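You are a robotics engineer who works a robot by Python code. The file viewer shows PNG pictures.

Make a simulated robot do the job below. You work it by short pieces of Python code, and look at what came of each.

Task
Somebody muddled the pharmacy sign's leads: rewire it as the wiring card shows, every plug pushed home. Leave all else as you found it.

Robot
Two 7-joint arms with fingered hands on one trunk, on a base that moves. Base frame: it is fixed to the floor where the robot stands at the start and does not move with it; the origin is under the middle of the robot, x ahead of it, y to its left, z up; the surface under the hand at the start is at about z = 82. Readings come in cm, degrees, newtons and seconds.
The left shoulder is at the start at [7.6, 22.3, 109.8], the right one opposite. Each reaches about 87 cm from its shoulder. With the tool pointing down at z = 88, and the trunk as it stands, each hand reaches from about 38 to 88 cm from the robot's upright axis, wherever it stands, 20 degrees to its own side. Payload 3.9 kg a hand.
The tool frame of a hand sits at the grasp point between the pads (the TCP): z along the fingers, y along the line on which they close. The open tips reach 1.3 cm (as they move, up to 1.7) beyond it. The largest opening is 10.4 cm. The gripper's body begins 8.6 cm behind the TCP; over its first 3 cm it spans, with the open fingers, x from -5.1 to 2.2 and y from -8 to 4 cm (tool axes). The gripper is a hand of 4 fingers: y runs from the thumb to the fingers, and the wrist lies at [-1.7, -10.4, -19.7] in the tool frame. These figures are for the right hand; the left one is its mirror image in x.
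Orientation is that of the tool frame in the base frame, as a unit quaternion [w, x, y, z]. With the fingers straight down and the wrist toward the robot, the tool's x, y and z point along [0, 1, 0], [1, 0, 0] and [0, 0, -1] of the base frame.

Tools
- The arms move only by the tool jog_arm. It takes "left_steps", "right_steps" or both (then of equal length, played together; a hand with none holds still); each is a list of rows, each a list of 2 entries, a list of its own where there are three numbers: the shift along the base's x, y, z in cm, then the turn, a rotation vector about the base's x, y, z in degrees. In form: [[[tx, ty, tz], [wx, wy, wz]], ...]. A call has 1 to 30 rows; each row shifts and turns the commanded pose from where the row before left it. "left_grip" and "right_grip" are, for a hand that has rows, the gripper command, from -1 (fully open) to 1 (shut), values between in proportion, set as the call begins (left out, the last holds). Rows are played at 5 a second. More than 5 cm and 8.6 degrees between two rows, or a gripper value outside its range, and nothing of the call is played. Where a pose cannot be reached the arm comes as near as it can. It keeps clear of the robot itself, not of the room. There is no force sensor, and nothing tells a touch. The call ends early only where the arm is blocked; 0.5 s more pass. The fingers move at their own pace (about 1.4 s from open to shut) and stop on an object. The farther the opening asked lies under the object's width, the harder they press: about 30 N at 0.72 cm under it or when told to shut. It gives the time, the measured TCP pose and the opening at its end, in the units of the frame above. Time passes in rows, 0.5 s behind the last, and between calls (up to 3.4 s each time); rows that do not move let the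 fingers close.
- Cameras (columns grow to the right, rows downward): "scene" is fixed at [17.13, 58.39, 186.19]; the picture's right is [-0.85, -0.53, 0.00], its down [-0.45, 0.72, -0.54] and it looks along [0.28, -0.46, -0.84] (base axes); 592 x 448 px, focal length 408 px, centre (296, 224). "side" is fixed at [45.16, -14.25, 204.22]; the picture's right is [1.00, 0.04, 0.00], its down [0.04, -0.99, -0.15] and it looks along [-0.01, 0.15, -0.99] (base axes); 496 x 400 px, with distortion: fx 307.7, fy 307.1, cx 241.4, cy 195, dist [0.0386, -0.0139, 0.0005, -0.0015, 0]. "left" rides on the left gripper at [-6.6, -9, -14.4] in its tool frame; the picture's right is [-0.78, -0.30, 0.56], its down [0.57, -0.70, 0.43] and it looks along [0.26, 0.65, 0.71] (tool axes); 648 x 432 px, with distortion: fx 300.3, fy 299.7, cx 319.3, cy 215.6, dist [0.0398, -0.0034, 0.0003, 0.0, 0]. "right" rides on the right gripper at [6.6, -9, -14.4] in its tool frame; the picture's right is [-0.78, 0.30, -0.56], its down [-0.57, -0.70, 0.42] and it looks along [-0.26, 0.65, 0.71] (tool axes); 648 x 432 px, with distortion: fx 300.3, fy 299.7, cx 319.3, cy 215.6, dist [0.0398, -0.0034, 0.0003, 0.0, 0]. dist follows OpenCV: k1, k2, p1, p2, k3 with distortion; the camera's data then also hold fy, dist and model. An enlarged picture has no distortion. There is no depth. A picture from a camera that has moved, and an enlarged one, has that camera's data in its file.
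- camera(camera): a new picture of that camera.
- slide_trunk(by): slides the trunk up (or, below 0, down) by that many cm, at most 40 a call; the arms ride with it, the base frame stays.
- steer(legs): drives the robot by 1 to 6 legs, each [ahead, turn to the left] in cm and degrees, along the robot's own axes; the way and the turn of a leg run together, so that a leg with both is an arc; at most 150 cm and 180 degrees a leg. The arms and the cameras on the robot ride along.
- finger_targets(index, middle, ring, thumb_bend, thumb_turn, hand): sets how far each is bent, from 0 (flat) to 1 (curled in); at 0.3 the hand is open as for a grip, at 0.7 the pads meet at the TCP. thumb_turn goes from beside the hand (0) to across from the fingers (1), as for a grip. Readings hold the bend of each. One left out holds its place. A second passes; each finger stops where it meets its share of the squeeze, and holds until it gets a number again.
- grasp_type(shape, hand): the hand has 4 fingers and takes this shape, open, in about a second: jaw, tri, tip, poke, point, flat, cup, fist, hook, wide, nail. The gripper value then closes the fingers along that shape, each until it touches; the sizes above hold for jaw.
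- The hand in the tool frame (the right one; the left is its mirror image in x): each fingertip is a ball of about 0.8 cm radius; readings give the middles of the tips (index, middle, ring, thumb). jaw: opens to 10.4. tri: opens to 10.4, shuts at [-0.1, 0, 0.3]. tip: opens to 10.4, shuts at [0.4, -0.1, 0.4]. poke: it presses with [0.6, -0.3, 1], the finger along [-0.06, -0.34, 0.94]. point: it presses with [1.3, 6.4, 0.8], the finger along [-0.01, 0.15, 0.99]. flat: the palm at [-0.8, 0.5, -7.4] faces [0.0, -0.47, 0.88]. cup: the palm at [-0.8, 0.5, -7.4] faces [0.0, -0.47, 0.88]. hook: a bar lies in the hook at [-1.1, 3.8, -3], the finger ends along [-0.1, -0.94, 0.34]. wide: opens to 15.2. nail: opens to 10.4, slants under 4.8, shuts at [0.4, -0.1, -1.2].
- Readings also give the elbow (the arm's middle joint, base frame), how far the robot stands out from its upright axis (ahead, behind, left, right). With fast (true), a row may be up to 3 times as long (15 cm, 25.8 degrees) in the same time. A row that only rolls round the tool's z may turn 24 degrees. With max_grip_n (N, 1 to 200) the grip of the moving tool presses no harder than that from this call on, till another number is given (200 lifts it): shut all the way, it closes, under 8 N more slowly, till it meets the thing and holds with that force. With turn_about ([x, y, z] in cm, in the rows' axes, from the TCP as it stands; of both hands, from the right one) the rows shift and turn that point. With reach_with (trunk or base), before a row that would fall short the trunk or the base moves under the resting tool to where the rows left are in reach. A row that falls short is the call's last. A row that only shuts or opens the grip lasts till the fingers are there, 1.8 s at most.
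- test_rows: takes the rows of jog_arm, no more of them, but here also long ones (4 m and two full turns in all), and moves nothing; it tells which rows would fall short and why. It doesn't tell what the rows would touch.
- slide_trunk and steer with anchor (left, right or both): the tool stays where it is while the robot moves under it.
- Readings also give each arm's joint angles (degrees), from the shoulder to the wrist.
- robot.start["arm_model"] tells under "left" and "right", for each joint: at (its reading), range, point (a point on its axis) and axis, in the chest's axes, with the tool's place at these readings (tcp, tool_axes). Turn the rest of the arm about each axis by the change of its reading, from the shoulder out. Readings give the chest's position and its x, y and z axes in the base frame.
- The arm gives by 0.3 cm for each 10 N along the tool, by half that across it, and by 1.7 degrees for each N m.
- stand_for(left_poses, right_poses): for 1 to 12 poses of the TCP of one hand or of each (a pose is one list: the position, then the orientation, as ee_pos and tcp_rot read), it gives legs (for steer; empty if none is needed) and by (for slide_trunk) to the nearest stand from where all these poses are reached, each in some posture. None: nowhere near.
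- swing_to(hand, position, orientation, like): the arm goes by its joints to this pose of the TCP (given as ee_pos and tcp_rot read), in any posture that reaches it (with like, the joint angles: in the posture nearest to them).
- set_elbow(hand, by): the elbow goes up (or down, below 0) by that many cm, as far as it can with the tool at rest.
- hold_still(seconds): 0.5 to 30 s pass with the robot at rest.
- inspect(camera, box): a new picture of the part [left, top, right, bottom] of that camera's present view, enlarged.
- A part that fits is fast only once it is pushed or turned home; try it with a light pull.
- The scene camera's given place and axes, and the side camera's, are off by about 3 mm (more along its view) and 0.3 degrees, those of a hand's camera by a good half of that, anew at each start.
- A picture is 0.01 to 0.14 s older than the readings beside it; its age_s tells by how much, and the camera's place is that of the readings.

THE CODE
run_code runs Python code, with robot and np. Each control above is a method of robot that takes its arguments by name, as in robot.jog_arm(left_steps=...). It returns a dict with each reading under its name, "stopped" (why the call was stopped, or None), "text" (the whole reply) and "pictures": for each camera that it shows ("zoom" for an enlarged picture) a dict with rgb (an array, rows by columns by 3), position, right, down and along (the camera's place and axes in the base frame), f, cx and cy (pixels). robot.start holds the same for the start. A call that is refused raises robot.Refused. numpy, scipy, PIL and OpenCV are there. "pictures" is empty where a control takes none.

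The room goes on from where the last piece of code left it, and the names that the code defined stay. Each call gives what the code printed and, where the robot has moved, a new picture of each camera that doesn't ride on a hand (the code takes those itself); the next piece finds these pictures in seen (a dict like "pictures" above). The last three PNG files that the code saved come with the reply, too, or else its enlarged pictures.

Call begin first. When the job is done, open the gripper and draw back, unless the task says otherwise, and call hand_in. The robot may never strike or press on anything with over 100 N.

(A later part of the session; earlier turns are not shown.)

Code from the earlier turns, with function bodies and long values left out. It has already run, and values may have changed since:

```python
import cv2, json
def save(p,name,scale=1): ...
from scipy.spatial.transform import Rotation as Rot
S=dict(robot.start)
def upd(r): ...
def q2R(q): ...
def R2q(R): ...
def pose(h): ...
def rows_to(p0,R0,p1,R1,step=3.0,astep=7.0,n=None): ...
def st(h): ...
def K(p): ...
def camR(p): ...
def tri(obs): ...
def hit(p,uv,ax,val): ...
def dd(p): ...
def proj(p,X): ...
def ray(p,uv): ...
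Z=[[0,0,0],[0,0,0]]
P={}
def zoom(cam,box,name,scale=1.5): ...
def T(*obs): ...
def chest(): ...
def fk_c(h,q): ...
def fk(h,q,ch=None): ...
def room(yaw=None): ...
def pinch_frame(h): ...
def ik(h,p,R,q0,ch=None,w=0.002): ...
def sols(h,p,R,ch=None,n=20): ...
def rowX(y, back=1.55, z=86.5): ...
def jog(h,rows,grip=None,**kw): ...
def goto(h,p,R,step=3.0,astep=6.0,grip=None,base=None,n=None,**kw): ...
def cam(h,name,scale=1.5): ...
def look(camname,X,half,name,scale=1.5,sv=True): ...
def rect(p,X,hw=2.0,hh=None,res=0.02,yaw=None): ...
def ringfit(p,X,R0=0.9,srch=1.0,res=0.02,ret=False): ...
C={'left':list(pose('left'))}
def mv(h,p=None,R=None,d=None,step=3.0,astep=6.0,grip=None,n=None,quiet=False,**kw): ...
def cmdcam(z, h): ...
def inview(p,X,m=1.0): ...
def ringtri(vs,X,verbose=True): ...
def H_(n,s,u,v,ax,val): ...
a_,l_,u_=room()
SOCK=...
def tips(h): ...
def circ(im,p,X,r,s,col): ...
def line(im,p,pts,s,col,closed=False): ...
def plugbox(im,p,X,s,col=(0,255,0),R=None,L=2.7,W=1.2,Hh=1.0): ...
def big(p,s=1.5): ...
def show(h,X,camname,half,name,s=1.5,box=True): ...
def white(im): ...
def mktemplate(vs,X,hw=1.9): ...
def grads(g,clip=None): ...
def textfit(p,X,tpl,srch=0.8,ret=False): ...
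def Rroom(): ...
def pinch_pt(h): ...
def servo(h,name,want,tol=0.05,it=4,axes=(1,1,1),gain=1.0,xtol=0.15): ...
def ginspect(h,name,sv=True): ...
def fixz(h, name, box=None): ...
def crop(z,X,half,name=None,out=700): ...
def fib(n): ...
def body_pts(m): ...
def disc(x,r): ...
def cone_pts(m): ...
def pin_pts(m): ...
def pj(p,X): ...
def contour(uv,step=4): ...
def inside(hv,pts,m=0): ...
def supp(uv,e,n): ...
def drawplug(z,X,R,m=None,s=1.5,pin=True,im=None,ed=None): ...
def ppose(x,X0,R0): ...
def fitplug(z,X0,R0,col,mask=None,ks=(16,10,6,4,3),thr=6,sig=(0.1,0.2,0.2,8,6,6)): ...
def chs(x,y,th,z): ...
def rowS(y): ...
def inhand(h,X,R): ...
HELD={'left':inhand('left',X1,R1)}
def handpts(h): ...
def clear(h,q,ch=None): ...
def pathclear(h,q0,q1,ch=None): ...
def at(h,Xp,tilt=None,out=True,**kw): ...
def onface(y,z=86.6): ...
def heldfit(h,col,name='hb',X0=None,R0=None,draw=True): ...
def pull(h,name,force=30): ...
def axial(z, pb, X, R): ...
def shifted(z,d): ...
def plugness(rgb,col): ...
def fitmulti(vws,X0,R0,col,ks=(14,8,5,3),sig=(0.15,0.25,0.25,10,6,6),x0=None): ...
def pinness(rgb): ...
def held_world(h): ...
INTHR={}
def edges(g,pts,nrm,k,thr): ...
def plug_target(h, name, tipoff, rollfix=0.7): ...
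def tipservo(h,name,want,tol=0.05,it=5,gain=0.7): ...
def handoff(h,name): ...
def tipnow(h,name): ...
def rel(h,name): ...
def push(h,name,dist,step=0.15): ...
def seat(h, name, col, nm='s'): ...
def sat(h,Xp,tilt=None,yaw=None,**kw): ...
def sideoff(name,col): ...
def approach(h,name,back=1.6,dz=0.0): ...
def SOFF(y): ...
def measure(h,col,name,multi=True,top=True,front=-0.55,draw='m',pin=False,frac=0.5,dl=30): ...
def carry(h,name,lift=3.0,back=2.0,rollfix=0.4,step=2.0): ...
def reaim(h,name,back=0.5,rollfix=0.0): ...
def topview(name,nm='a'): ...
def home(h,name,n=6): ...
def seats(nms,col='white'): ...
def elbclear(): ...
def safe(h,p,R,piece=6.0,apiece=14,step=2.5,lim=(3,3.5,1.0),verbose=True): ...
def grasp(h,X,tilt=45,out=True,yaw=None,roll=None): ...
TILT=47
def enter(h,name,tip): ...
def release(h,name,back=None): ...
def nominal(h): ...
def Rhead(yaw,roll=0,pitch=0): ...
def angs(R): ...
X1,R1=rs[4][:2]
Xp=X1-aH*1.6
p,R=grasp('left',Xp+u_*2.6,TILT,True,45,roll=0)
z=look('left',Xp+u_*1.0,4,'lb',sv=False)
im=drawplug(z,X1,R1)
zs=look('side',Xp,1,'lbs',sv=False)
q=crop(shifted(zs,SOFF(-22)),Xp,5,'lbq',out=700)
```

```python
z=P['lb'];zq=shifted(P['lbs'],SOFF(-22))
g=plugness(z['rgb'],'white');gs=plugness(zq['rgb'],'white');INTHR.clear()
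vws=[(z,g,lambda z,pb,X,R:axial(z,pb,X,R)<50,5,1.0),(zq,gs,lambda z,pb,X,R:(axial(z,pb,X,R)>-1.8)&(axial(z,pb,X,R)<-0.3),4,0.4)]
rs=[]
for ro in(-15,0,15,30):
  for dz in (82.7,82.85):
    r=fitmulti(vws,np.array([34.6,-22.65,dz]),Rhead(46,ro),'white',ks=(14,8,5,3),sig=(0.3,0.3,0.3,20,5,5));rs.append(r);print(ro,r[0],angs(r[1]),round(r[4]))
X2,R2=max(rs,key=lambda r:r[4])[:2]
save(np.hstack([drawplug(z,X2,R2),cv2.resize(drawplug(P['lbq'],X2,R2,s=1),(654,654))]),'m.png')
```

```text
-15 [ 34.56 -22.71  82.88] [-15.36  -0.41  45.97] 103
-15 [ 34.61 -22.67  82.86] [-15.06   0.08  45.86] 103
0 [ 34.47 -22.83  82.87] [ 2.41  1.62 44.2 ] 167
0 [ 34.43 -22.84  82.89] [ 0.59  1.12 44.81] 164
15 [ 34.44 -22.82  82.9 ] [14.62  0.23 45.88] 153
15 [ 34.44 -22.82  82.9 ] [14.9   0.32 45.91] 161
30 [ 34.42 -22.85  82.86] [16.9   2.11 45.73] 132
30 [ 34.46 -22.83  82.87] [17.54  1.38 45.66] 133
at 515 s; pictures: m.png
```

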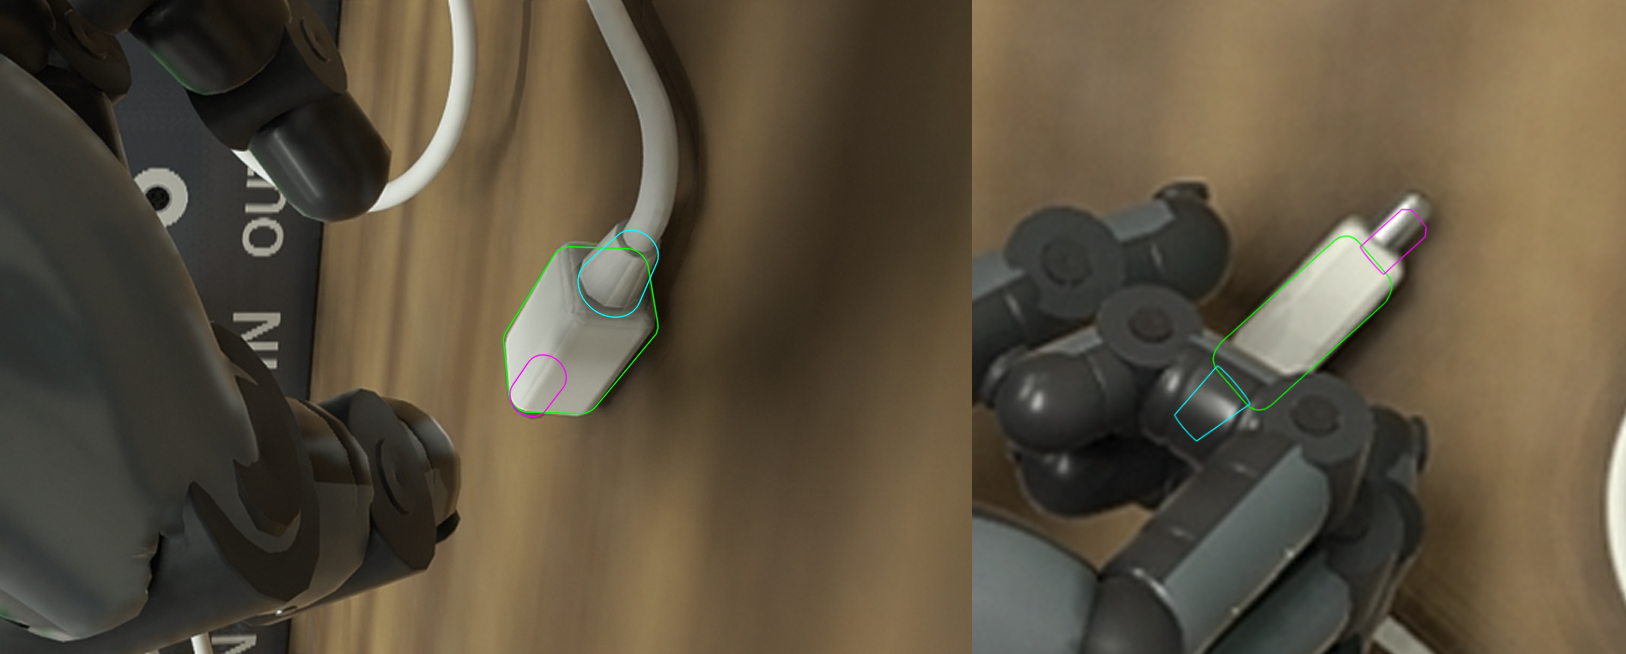

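```python
aH,lH,_=room(45)
Xp=np.array([34.5,-22.78,0])-aH*1.62;Xp[2]=83.3
off=pinch_pt('left')-(C['left'][0]+C['left'][1]@pinch_frame('left')[0]);print('off',off)
p,R=grasp('left',Xp,TILT,True,45,roll=0);mv('left',p,R,step=0.5)
print(tips('left')[[0,3]],pinch_pt('left'))
mv('left',d=[0,0,83.0-pinch_pt('left')[2]],step=0.15)
print(tips('left')[[0,3]],pinch_pt('left'),S['left_fingertips'][0],S['left_fingertips'][3])
z=look('left',Xp,3,'lb',sv=False)
im=drawplug(z,X2,R2)
for t in tips('left')[[0,3]]: circ(im,z,t,0.8,1.5,(255,255,0))
zs=look('side',Xp,1,'lbs',sv=False)
q=crop(shifted(zs,SOFF(-22)),Xp,4,'lbq',out=654);save(np.hstack([im,drawplug(q,X2,R2,s=1)]),'m.png')
```

```text
off [ 0.   -0.1  -0.03]
 mv left at [ 33.25 -23.96  83.65] err [-0.12 -0.07 -0.16] ang [-0.15  0.14 -0.23] elb [12.75, 7.26, 92.27] j [ 34.   3. -61.  80. -34. -97.  41.] w 2.6
[[ 34.74 -25.42  83.25]
 [ 31.65 -22.58  83.03]] [ 33.23 -24.    83.14]
 mv left at [ 33.24 -23.97  83.66] err [-0.13 -0.08 -0.01] ang [-0.15  0.14 -0.23] elb [12.75, 7.26, 92.27] j [ 34.   3. -61.  80. -34. -97.  41.] w 2.6
[[ 34.73 -25.43  83.26]
 [ 31.64 -22.59  83.04]] [ 33.22 -24.01  83.15] [-0.82, 1.93, 0.32] [0.02, -2.18, 0.28]
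at 516 s; pictures: scene, side, m.png
```

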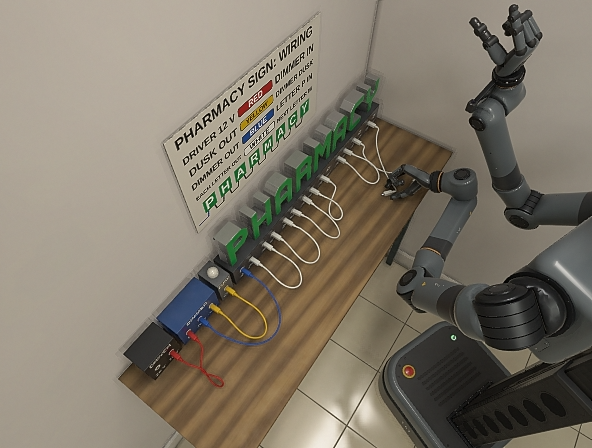

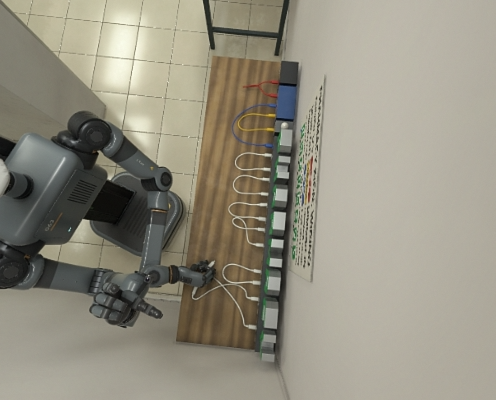

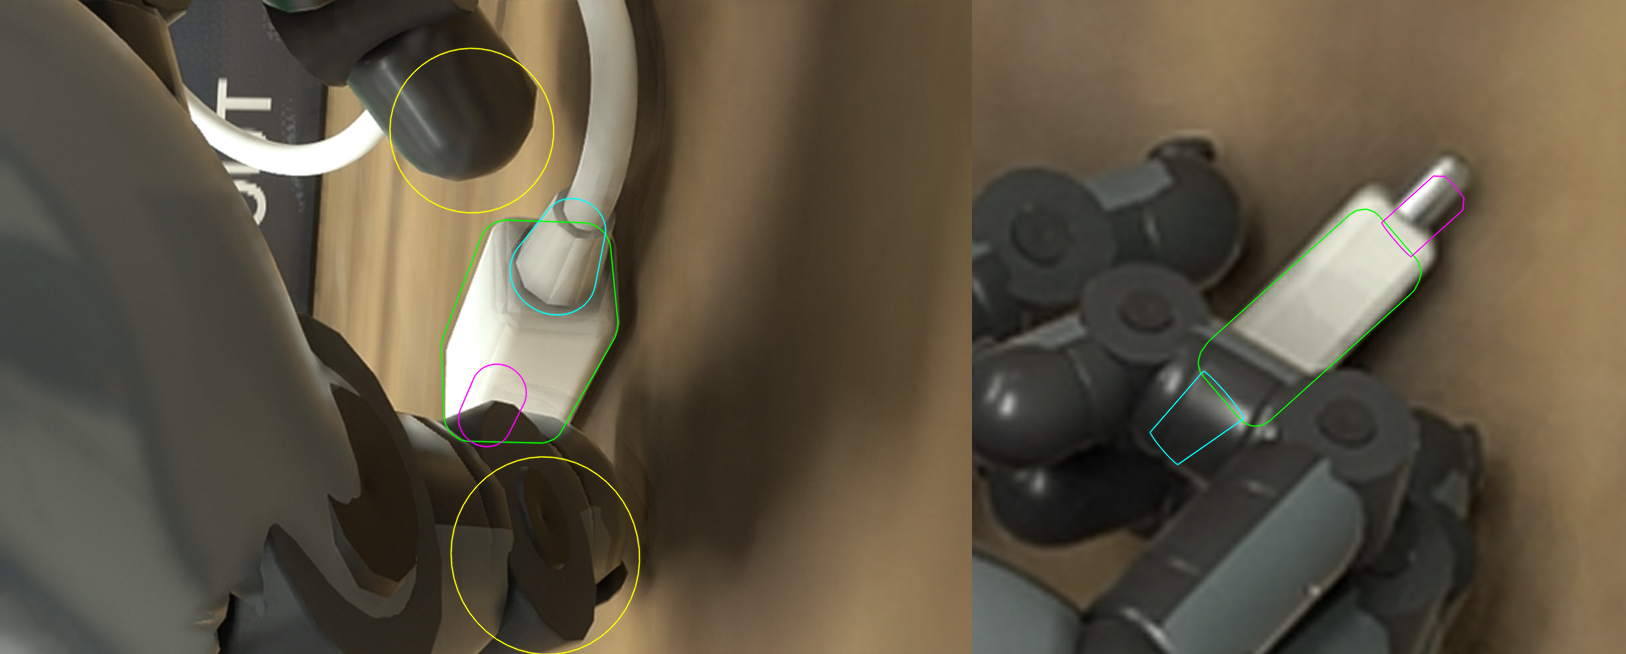

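```python
Xp=np.array([34.5,-22.78,0])-aH*1.42;Xp[2]=82.9
p,R=grasp('left',Xp,TILT,True,45,roll=2.5);mv('left',p,R,step=0.15)
print(tips('left')[[0,3]],pinch_pt('left'))
r=upd(robot.jog_arm(left_steps=[Z],left_grip=1.0,max_grip_n=12))
print(tips('left')[[0,3]],pinch_pt('left'),S['left_fingertips'][0],S['left_fingertips'][3],S['left_width'])
z=look('left',Xp,3,'lb',sv=False)
im=drawplug(z,X2,R2)
for t in tips('left')[[0,3]]: circ(im,z,t,0.8,1.5,(255,255,0))
zs=look('side',Xp,1,'lbs',sv=False)
q=crop(shifted(zs,SOFF(-22)),Xp,4,'lbq',out=654);save(np.hstack([im,drawplug(q,X2,R2,s=1)]),'m.png')
```

```text
mv left at [ 33.43 -23.94  83.58] err [-0.1  -0.18  0.17] ang [-0.09  0.01 -0.28] elb [13.05, 6.9, 92.26] j [ 35.   3. -60.  79. -32. -98.  39.] w 2.82
[[ 34.9  -25.39  83.09]
 [ 31.88 -22.62  83.2 ]] [ 33.39 -23.96  83.07]
[[ 34.8  -25.19  82.88]
 [ 32.42 -22.95  83.05]] [ 33.43 -23.99  83.03] [-0.84, 1.66, 0.51] [-0.01, -1.5, 0.33] 1.37
at 518 s; pictures: scene, side, m.png
```

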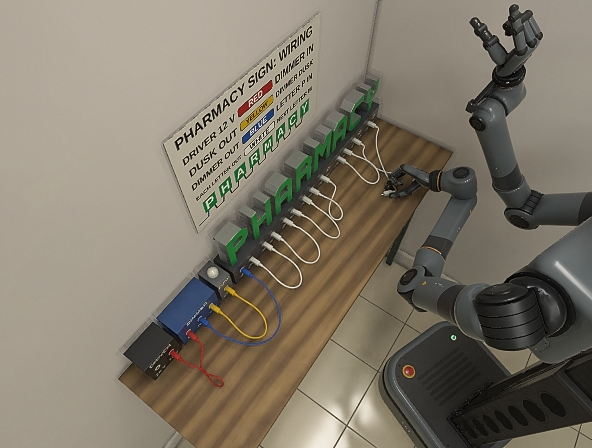

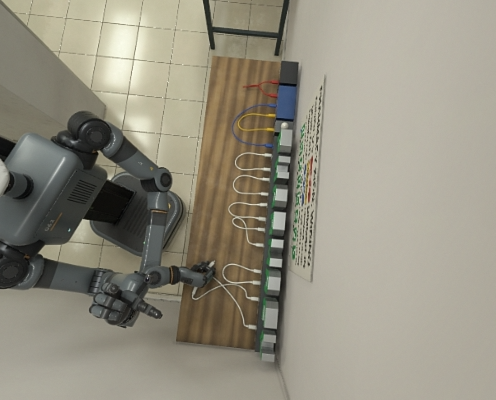

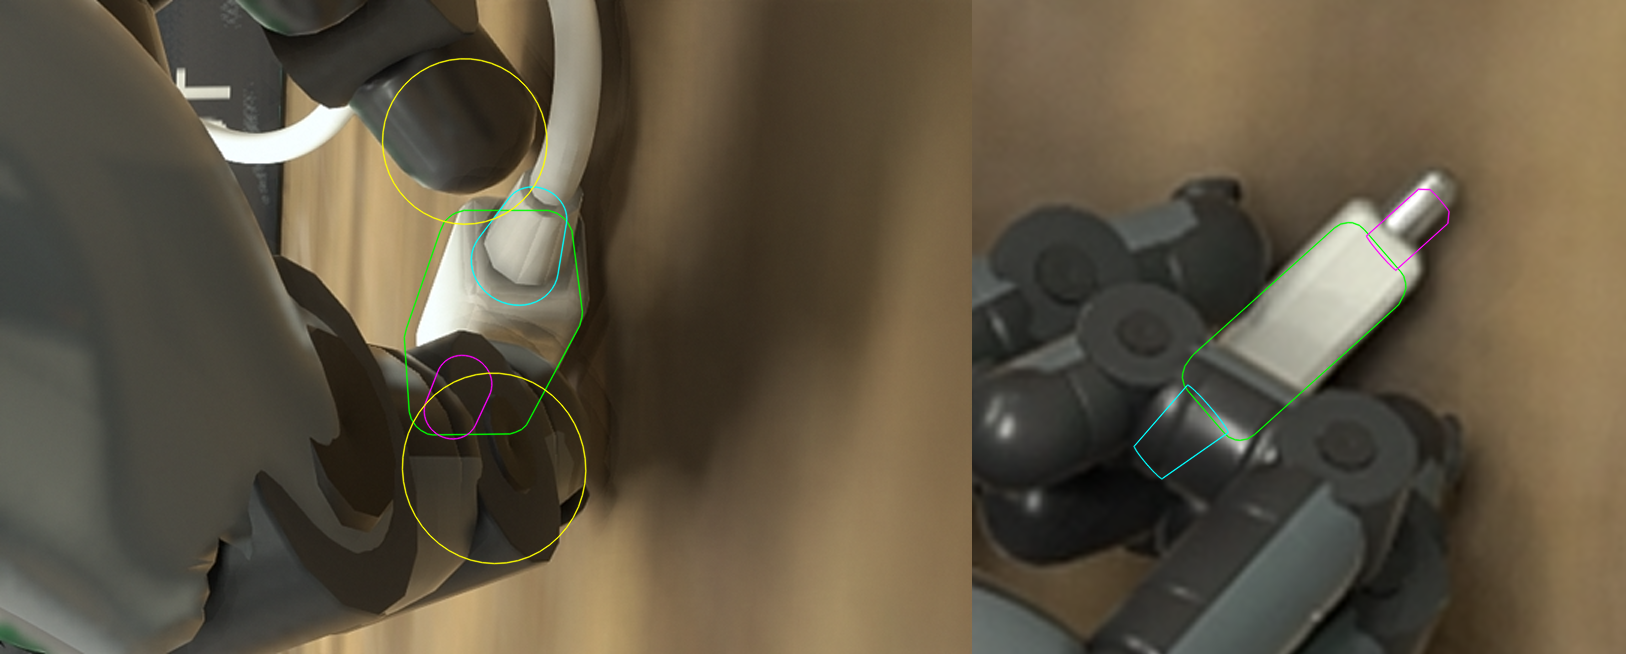

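```python
def tl(): print(tips('left')[[0,3]],pinch_pt('left'),S['left_fingertips'][0],S['left_fingertips'][3],S['left_width'])
mv('left',d=[0,0,0.15],step=0.08,quiet=True);tl()
upd(robot.jog_arm(left_steps=[Z,Z,Z]));tl()
z=look('left',Xp,3,'lb',sv=False)
im=drawplug(z,X2,R2)
for t in tips('left')[[0,3]]: circ(im,z,t,0.8,1.5,(255,255,0))
save(im,'m.png')
```

```text
[[ 34.24 -24.59  82.99]
 [ 32.84 -23.    83.39]] [ 33.51 -23.8   83.12] [-0.76, 0.92, 0.37] [0.11, -1.05, 0.21] 0.64
[[ 34.24 -24.59  82.99]
 [ 32.77 -23.06  83.34]] [ 33.51 -23.8   83.12] [-0.76, 0.92, 0.37] [0.02, -1.08, 0.18] 0.64
at 520 s; pictures: scene, side, m.png
```

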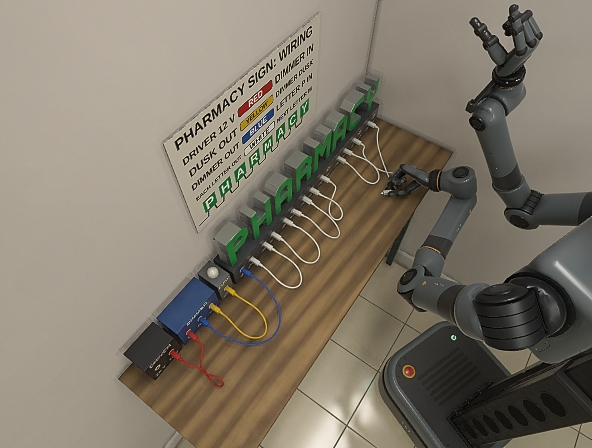

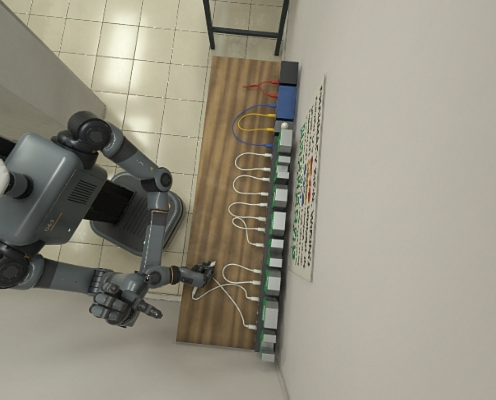

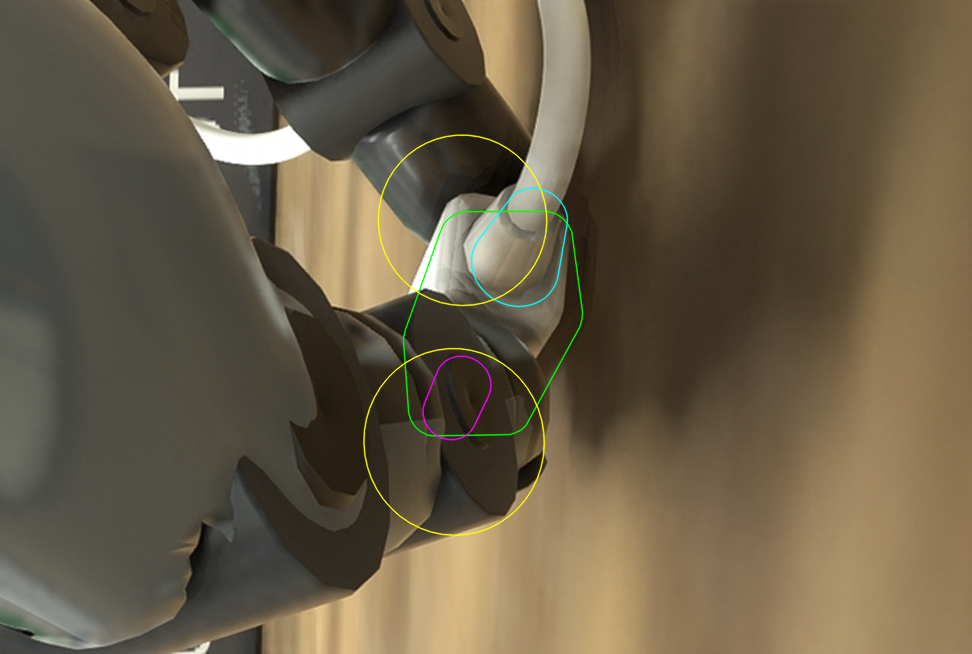

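```python
mv('left',d=[0.4,-0.5,1.5],step=0.3,quiet=True);tl()
HELD['left']=inhand('left',pinch_pt('left')+aH*1.5-u_*0.1,Rhead(45,12))
t,ang=measure('left','white',None)
print(angs(held_world('left')[1]),np.array(room(45))@(held_world('left')[0]-pinch_pt('left')))
```

```text
[[ 34.71 -25.28  84.27]
 [ 33.   -23.68  84.56]] [ 33.82 -24.46  84.5 ] [-0.8, 1.05, 0.51] [-0.09, -1.19, 0.27] 0.57
  measure left text 0 [0. 0. 0.] shift [ 0.14  0.16 -0.06 -3.3  -0.31  1.82] n [65, 31] scores [93, 91, 88, 87, 82, 80] 
     roll/pitch/yaw [ 9.6   2.3  50.17] tip-socket [ 0.58  0.69 -0.04] tip-pinch [ 1.67  2.   -0.26]
[ 9.6   2.3  46.77] [ 1.71  0.05 -0.22]
at 522 s; pictures: scene, side, m.png
```

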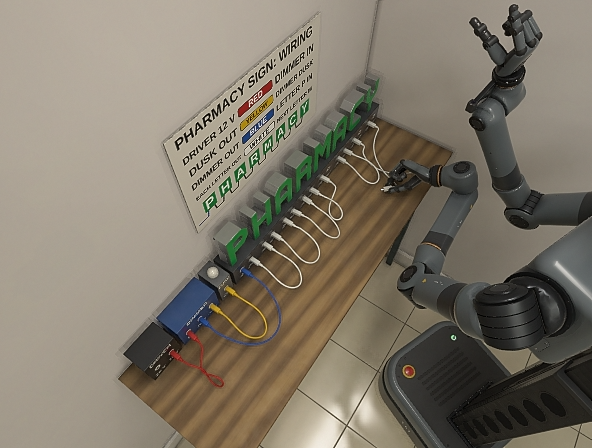

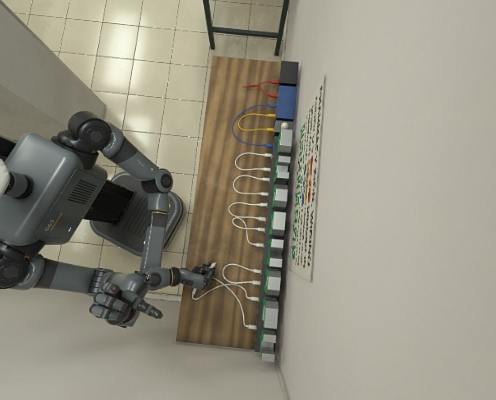

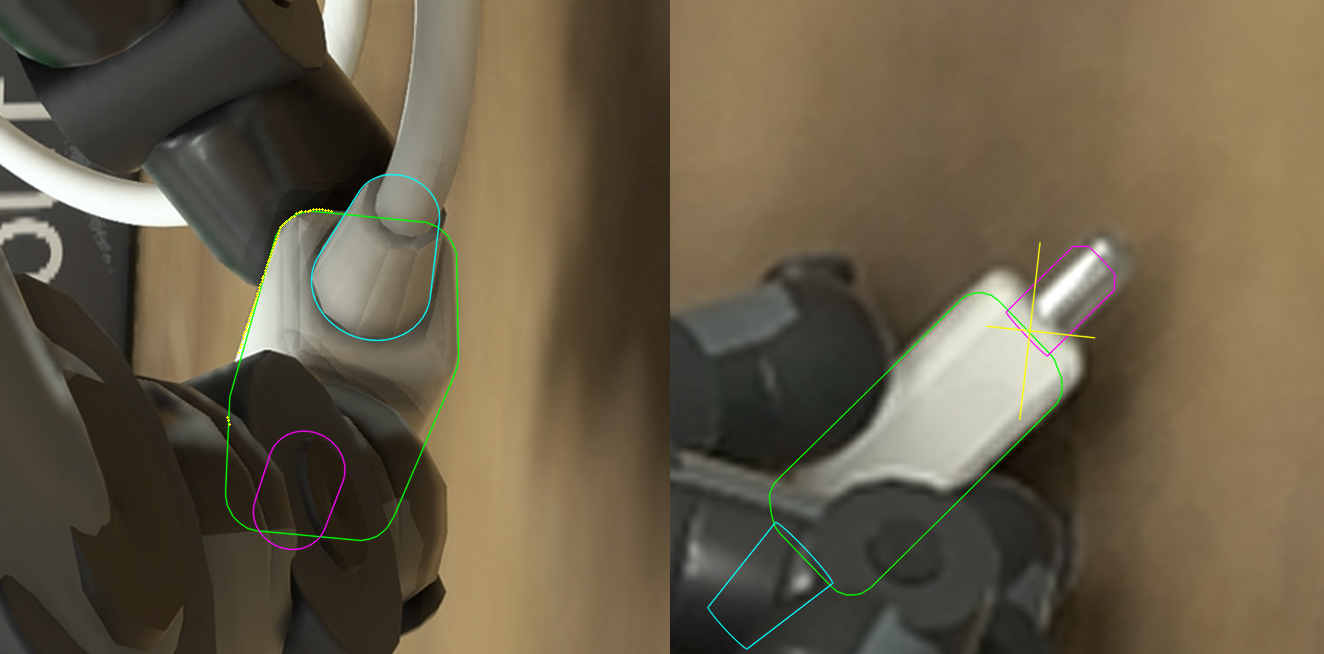

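```python
def satr(X,yaw,roll,tilt=TILT,**kw):
    p,R=grasp('left',X,tilt,True,yaw,roll=roll);safe('left',p,R,**kw)
satr([34.5,-26.5,86.3],38,0,step=1.0);tl()
satr([35.0,-32,87.0],15,-3,step=1.2);tl()
look('side',[38,-32,83],16,'top1');cam('left','l1',1.3)
```

```text
safe left [ 34.53 -26.52  86.63] elb [14.12, 6.82, 93.28] j [ 37.   4. -60.  82. -31. -93.  36.] clear [22.05 16.46  2.87]
[[ 35.31 -27.48  85.94]
 [ 33.85 -25.65  86.13]] [ 34.51 -26.56  86.12] [-0.8, 1.05, 0.51] [-0.05, -1.17, 0.32] 0.57
 safe left [ 34.98 -31.93  87.55] elb [16.29, 9.01, 94.03] j [ 39.  11. -62.  88. -25. -72.  30.] clear [22.13 14.25  3.65]
[[ 35.33 -33.14  86.92]
 [ 34.77 -30.79  87.04]] [ 34.95 -31.98  87.04] [-0.8, 1.05, 0.51] [0.06, -1.21, 0.36] 0.5
at 525 s; pictures: scene, side, top1.png, l1.png
```

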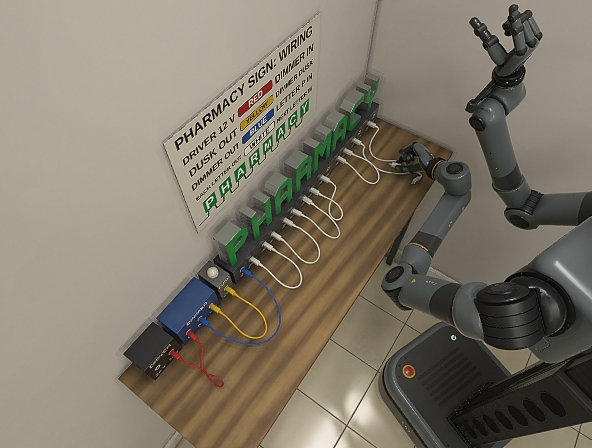

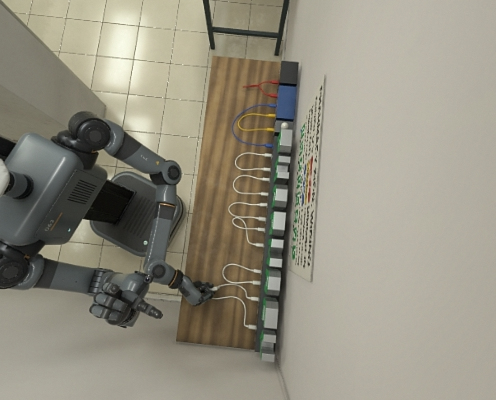

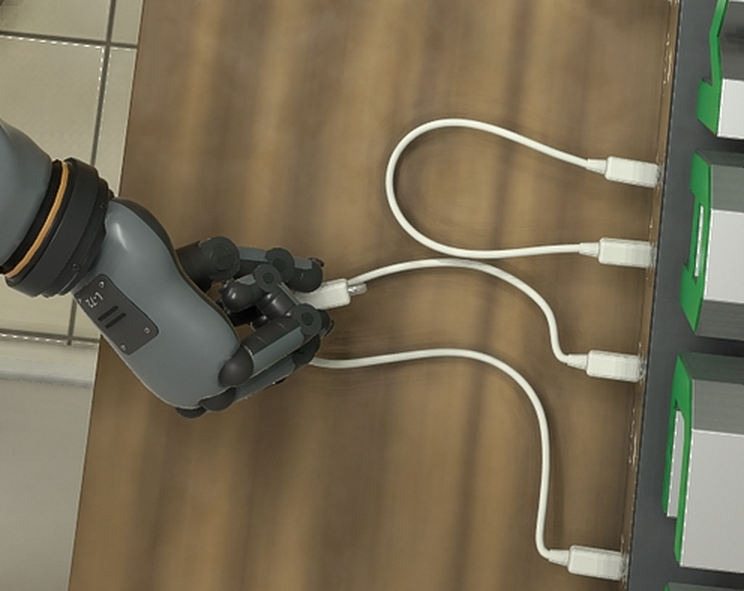

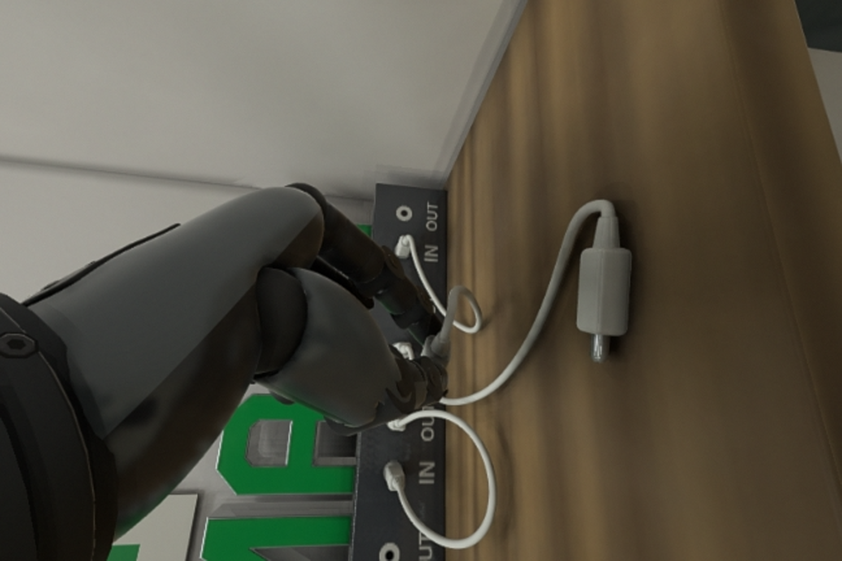

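```python
def tr(X,yaw,roll,tilt=TILT):
    p,R=grasp('left',X,tilt,True,yaw,roll=roll);r=robot.test_rows(left_steps=rows_to(*C['left'],p,R,2.5,4,None));return r['text'].split('\n')[0][:200]
for X,yaw in[([33,-41,87],-10),([34,-42,87],-15),([35,-42,87],-10),([32,-40,86],-20)]: print(X,yaw,tr(X,yaw,-5))
```

```text
[33, -41, 87] -10 every row is in reach
[34, -42, 87] -15 every row is in reach
[35, -42, 87] -10 every row is in reach
[32, -40, 86] -20 every row is in reach
at 525 s; pictures: scene, side
```

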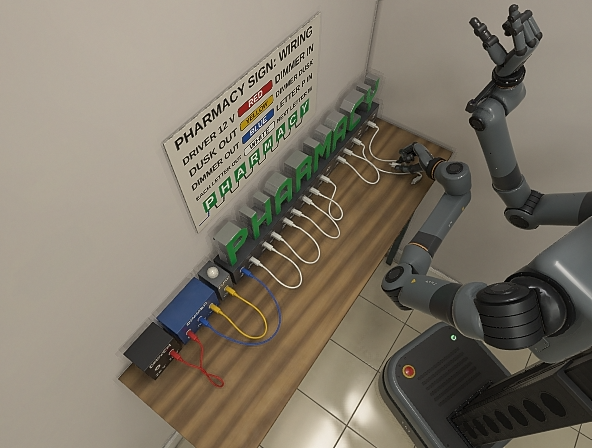

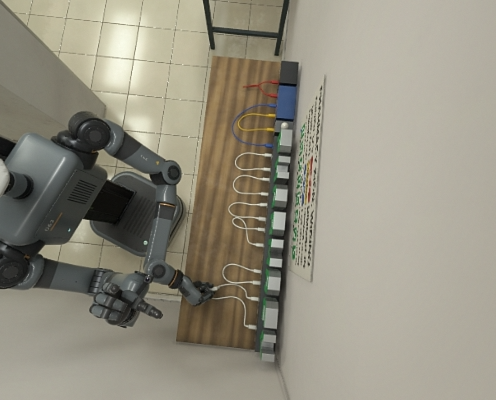

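```python
satr([33.5,-37,87.5],0,-5,step=1.2);tl()
satr([32.5,-42,87.5],-10,-5,step=1.2);tl()
look('side',[38,-36,83],16,'top1');cam('left','l1',1.3)
```

```text
safe left [ 33.51 -36.98  87.92] elb [17.52, 9.42, 94.82] j [ 41.  12. -63.  87. -20. -58.  26.] clear [23.79 11.47  3.98]
[[ 33.53 -38.27  87.33]
 [ 33.6  -35.85  87.37]] [ 33.46 -37.04  87.41] [-0.8, 1.05, 0.51] [0.06, -1.21, 0.36] 0.5
 safe left [ 32.52 -42.03  88.15] elb [18.1, 6.61, 96.38] j [ 47.  10. -65.  81. -14. -48.  22.] clear [25.05  6.87  4.12]
[[ 32.32 -43.3   87.56]
 [ 32.74 -40.97  87.64]] [ 32.47 -42.08  87.64] [-0.8, 1.05, 0.51] [0.03, -1.16, 0.29] 0.5
at 528 s; pictures: scene, side, top1.png, l1.png
```

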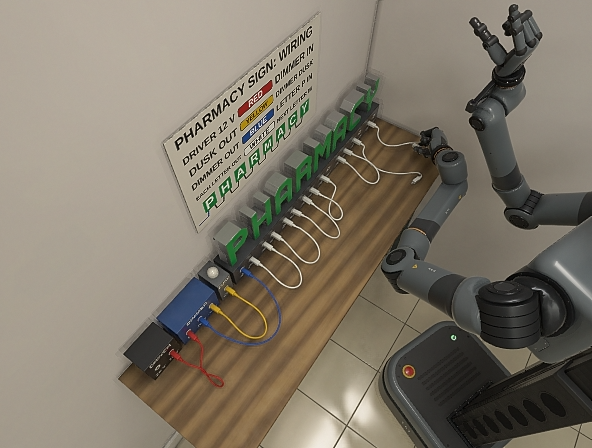

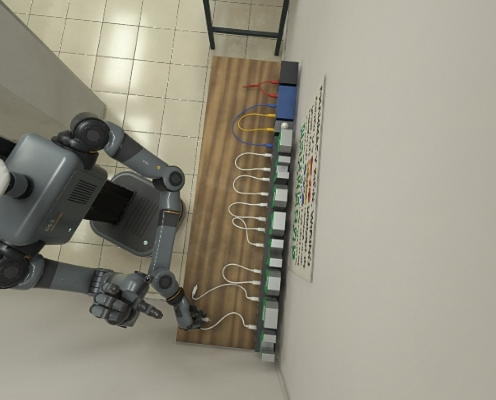

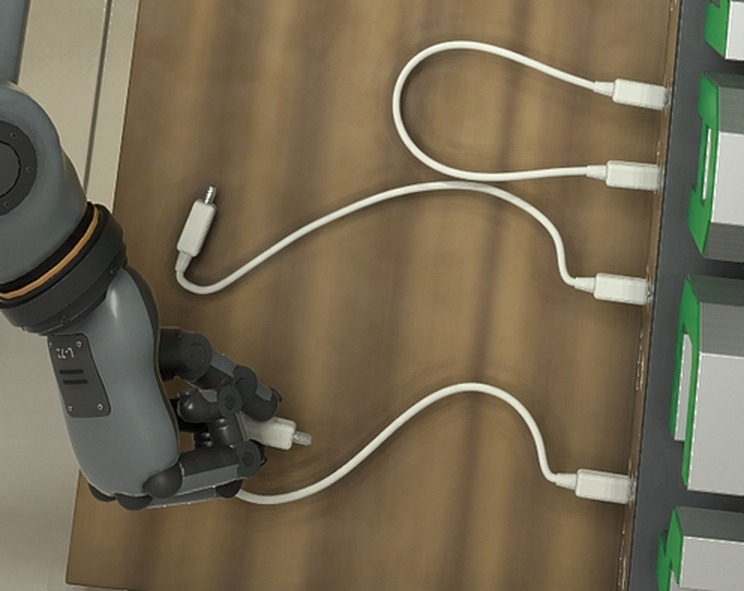

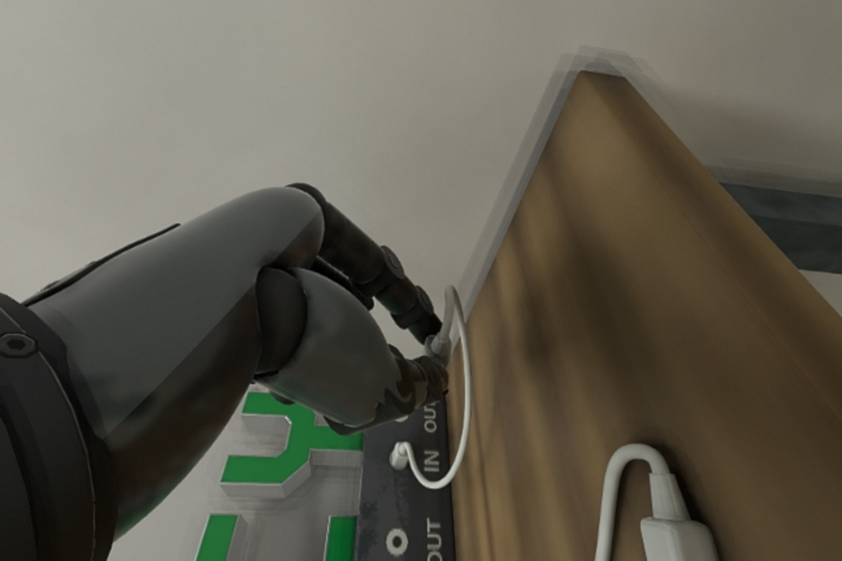

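```python
satr([38,-40,88.5],-3.4,-5,step=1.2);tl()
X=SOCK['COUT']-a_*7+u_*1.5;satr(X,-3.4,-5,step=1.2);tl()
look('side',[42,-38,83],13,'top1');cam('left','l1',1.3)
t,ang=measure('left','white',None)
```

```text
safe left [ 37.87 -39.79  89.01] elb [19.22, 6.96, 97.52] j [ 48.  11. -61.  78. -13. -49.  23.] clear [19.44  8.91  5.02]
[[ 37.81 -41.08  88.42]
 [ 37.97 -38.71  88.5 ]] [ 37.82 -39.84  88.5 ] [-0.8, 1.05, 0.51] [0.03, -1.16, 0.29] 0.51
 safe left [ 45.15 -38.56  88.62] elb [20.66, 7.19, 98.95] j [ 51.  14. -59.  70.  -8. -40.  21.] clear [12.34 10.68  4.73]
[[ 45.09 -39.84  88.03]
 [ 45.25 -37.48  88.11]] [ 45.1  -38.61  88.11] [-0.8, 1.05, 0.51] [0.03, -1.16, 0.29] 0.51
  measure left text 0 [0. 0. 0.] shift [ 0.15 -0.08 -0.19  0.01  2.15 -1.99] n [132, 52] scores [181, 181, 180, 177, 173, 168] 
     roll/pitch/yaw [ 2.56  5.06 -0.47] tip-socket [ 0.9  -0.01 -0.08] tip-pinch [ 2.75 -0.12 -0.57]
at 532 s; pictures: scene, side, top1.png, l1.png, m.png
```

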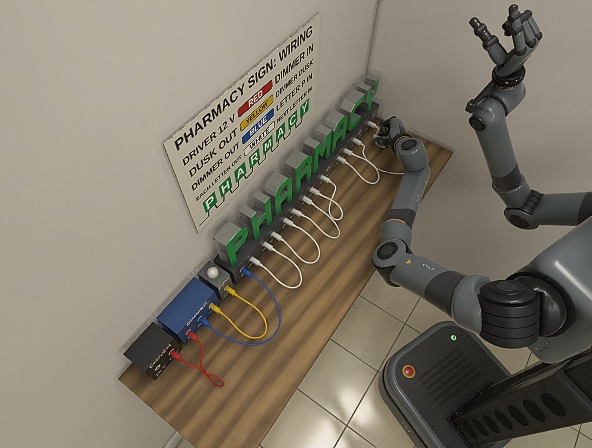

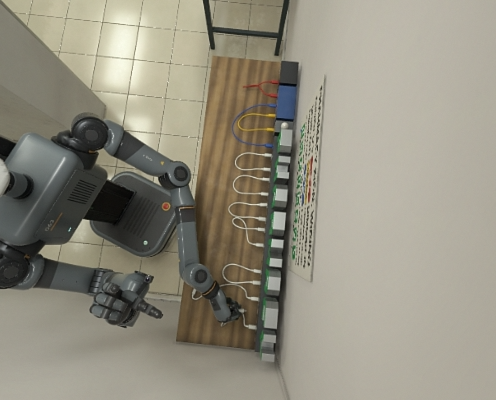

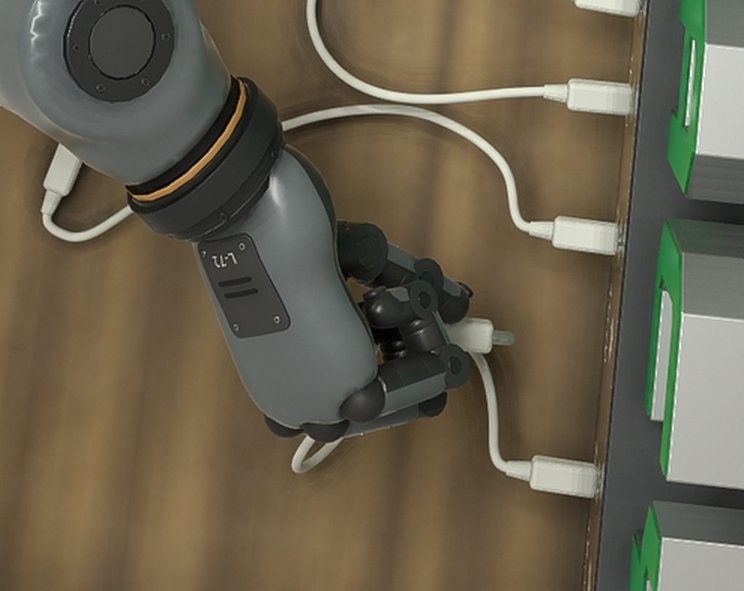

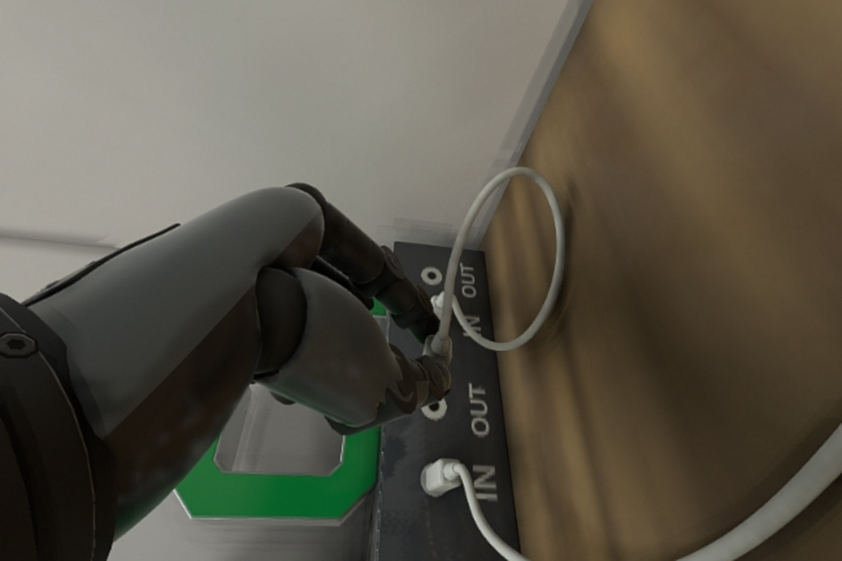

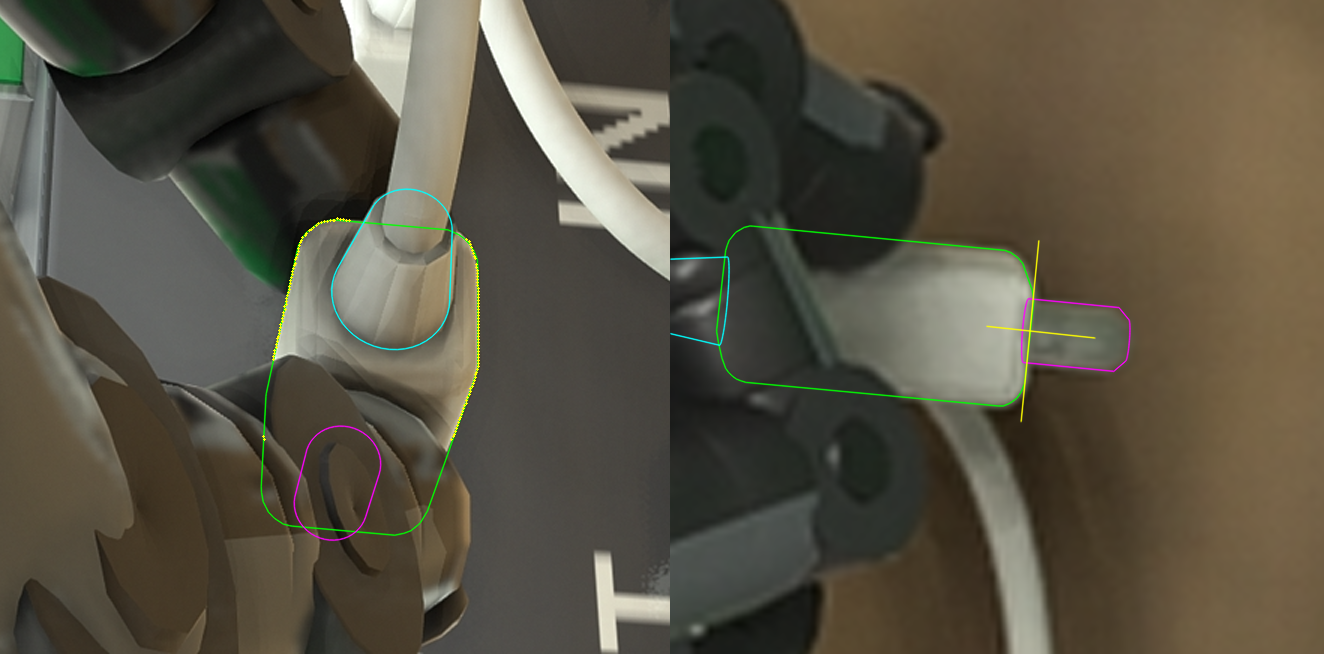

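```python
p,R=plug_target('left','COUT',[-2.2,0,0.3],0.3);safe('left',p,R,step=0.8,lim=(3,4,0))
p,R=plug_target('left','COUT',[-0.9,0,0.0],0.0);safe('left',p,R,step=0.6,lim=(3,4,0))
t,ang=measure('left','white','COUT')
reaim('left','COUT')
t,ang=measure('left','white','COUT');tl()
```

```text
safe left [ 46.96 -38.44  87.71] elb [20.3, 6.62, 98.58] j [ 50.  12. -58.  63. -19. -34.  27.] clear [10.92 10.88  3.55]
 safe left [ 48.26 -38.56  87.42] elb [19.99, 6.17, 98.99] j [ 51.  12. -58.  59. -20. -32.  27.] clear [ 9.79 10.78  3.29]
  measure left text 2.15 [ 0.01  0.18 -0.04] shift [-0.01 -0.24  0.1   0.32  0.68 -2.93] n [134, 52] scores [183, 183, 183, 182, 180, 142] 
     roll/pitch/yaw [ 2.17  0.92 -3.01] tip-socket [-0.96 -0.23  0.01] tip-pinch [ 2.78 -0.47 -0.26]
  measure left text 2.22 [0.01 0.11 0.13] shift [ 0.11  0.02 -0.04  3.55 -0.61  1.71] n [129, 52] scores [180, 179, 179, 179, 178, 178] 
     roll/pitch/yaw [ 5.65 -0.78  1.7 ] tip-socket [-0.43  0.11  0.13] tip-pinch [ 2.91 -0.23 -0.22]
[[ 48.74 -39.7   86.76]
 [ 48.74 -37.4   86.96]] [ 48.67 -38.47  86.82] [-0.8, 1.05, 0.51] [0.11, -1.05, 0.2] 0.64
at 534 s; pictures: scene, side, m.png
```

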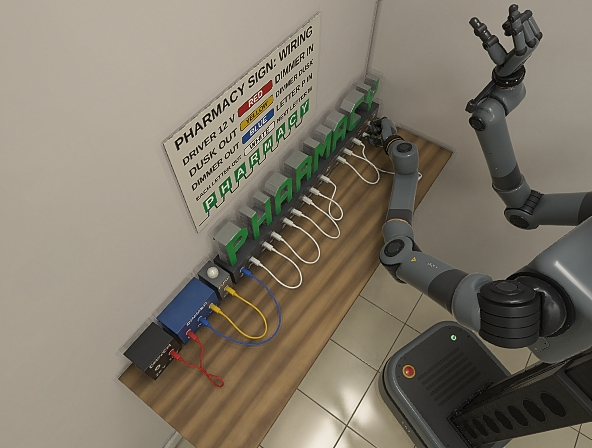

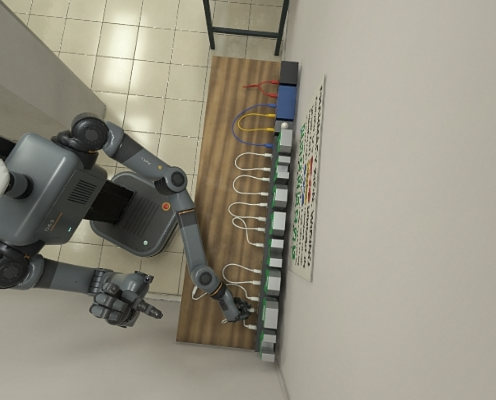

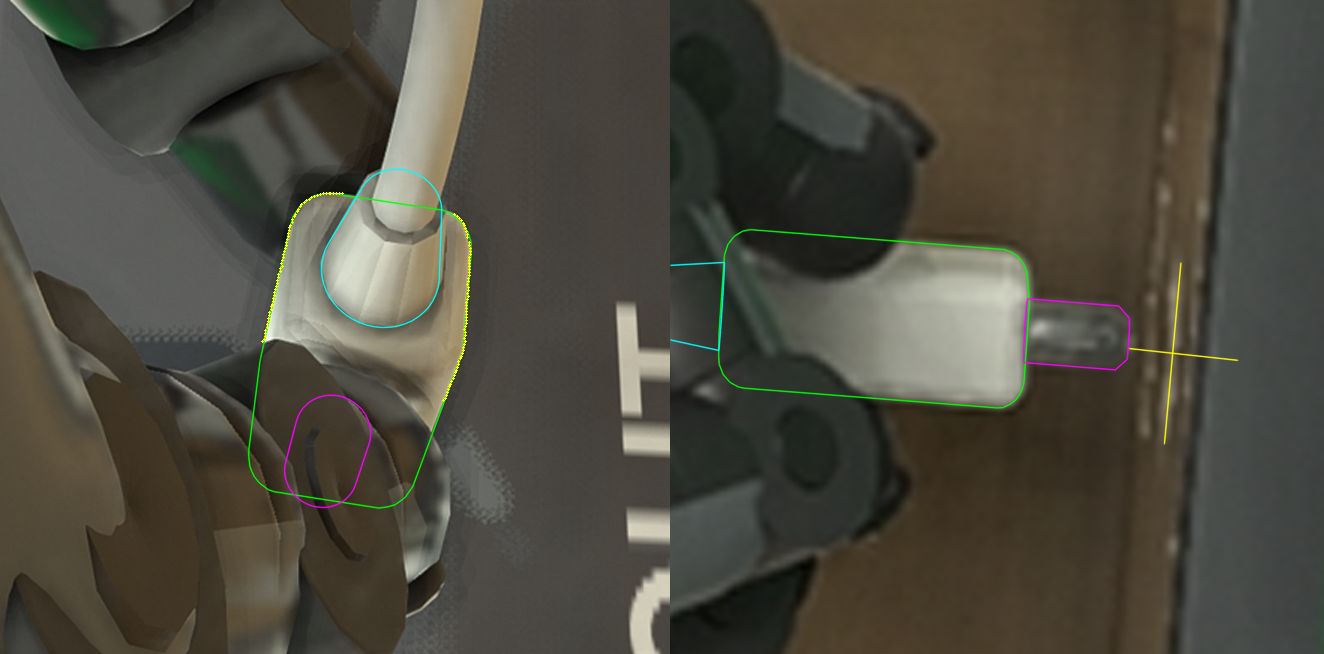

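```python
ok=enter('left','COUT',t);tl()
```

```text
push 0.55 tip [ 0.21 -0.09 -0.1 ] 2.14 lag [-0.17 -0.09 -0.04] w 0.68 [-0.83, 0.98, 0.42] [-0.04, -1.2, 0.22]
  measure left text 2.09 [ 0.01  0.1  -0.04] shift [-0.13  0.12  0.11 -1.4   0.54 -1.55] n [124, 52] scores [175, 175, 175, 174, 174, 174] 
     roll/pitch/yaw [ 4.26 -0.21  0.15] tip-socket [ 0.09 -0.04 -0.01] tip-pinch [ 2.78 -0.17 -0.14]
  entered True
[[ 49.27 -39.88  86.71]
 [ 49.27 -37.55  86.73]] [ 49.3  -38.71  86.76] [-0.83, 0.98, 0.42] [-0.04, -1.2, 0.22] 0.68
at 536 s; pictures: scene, side, m.png
```

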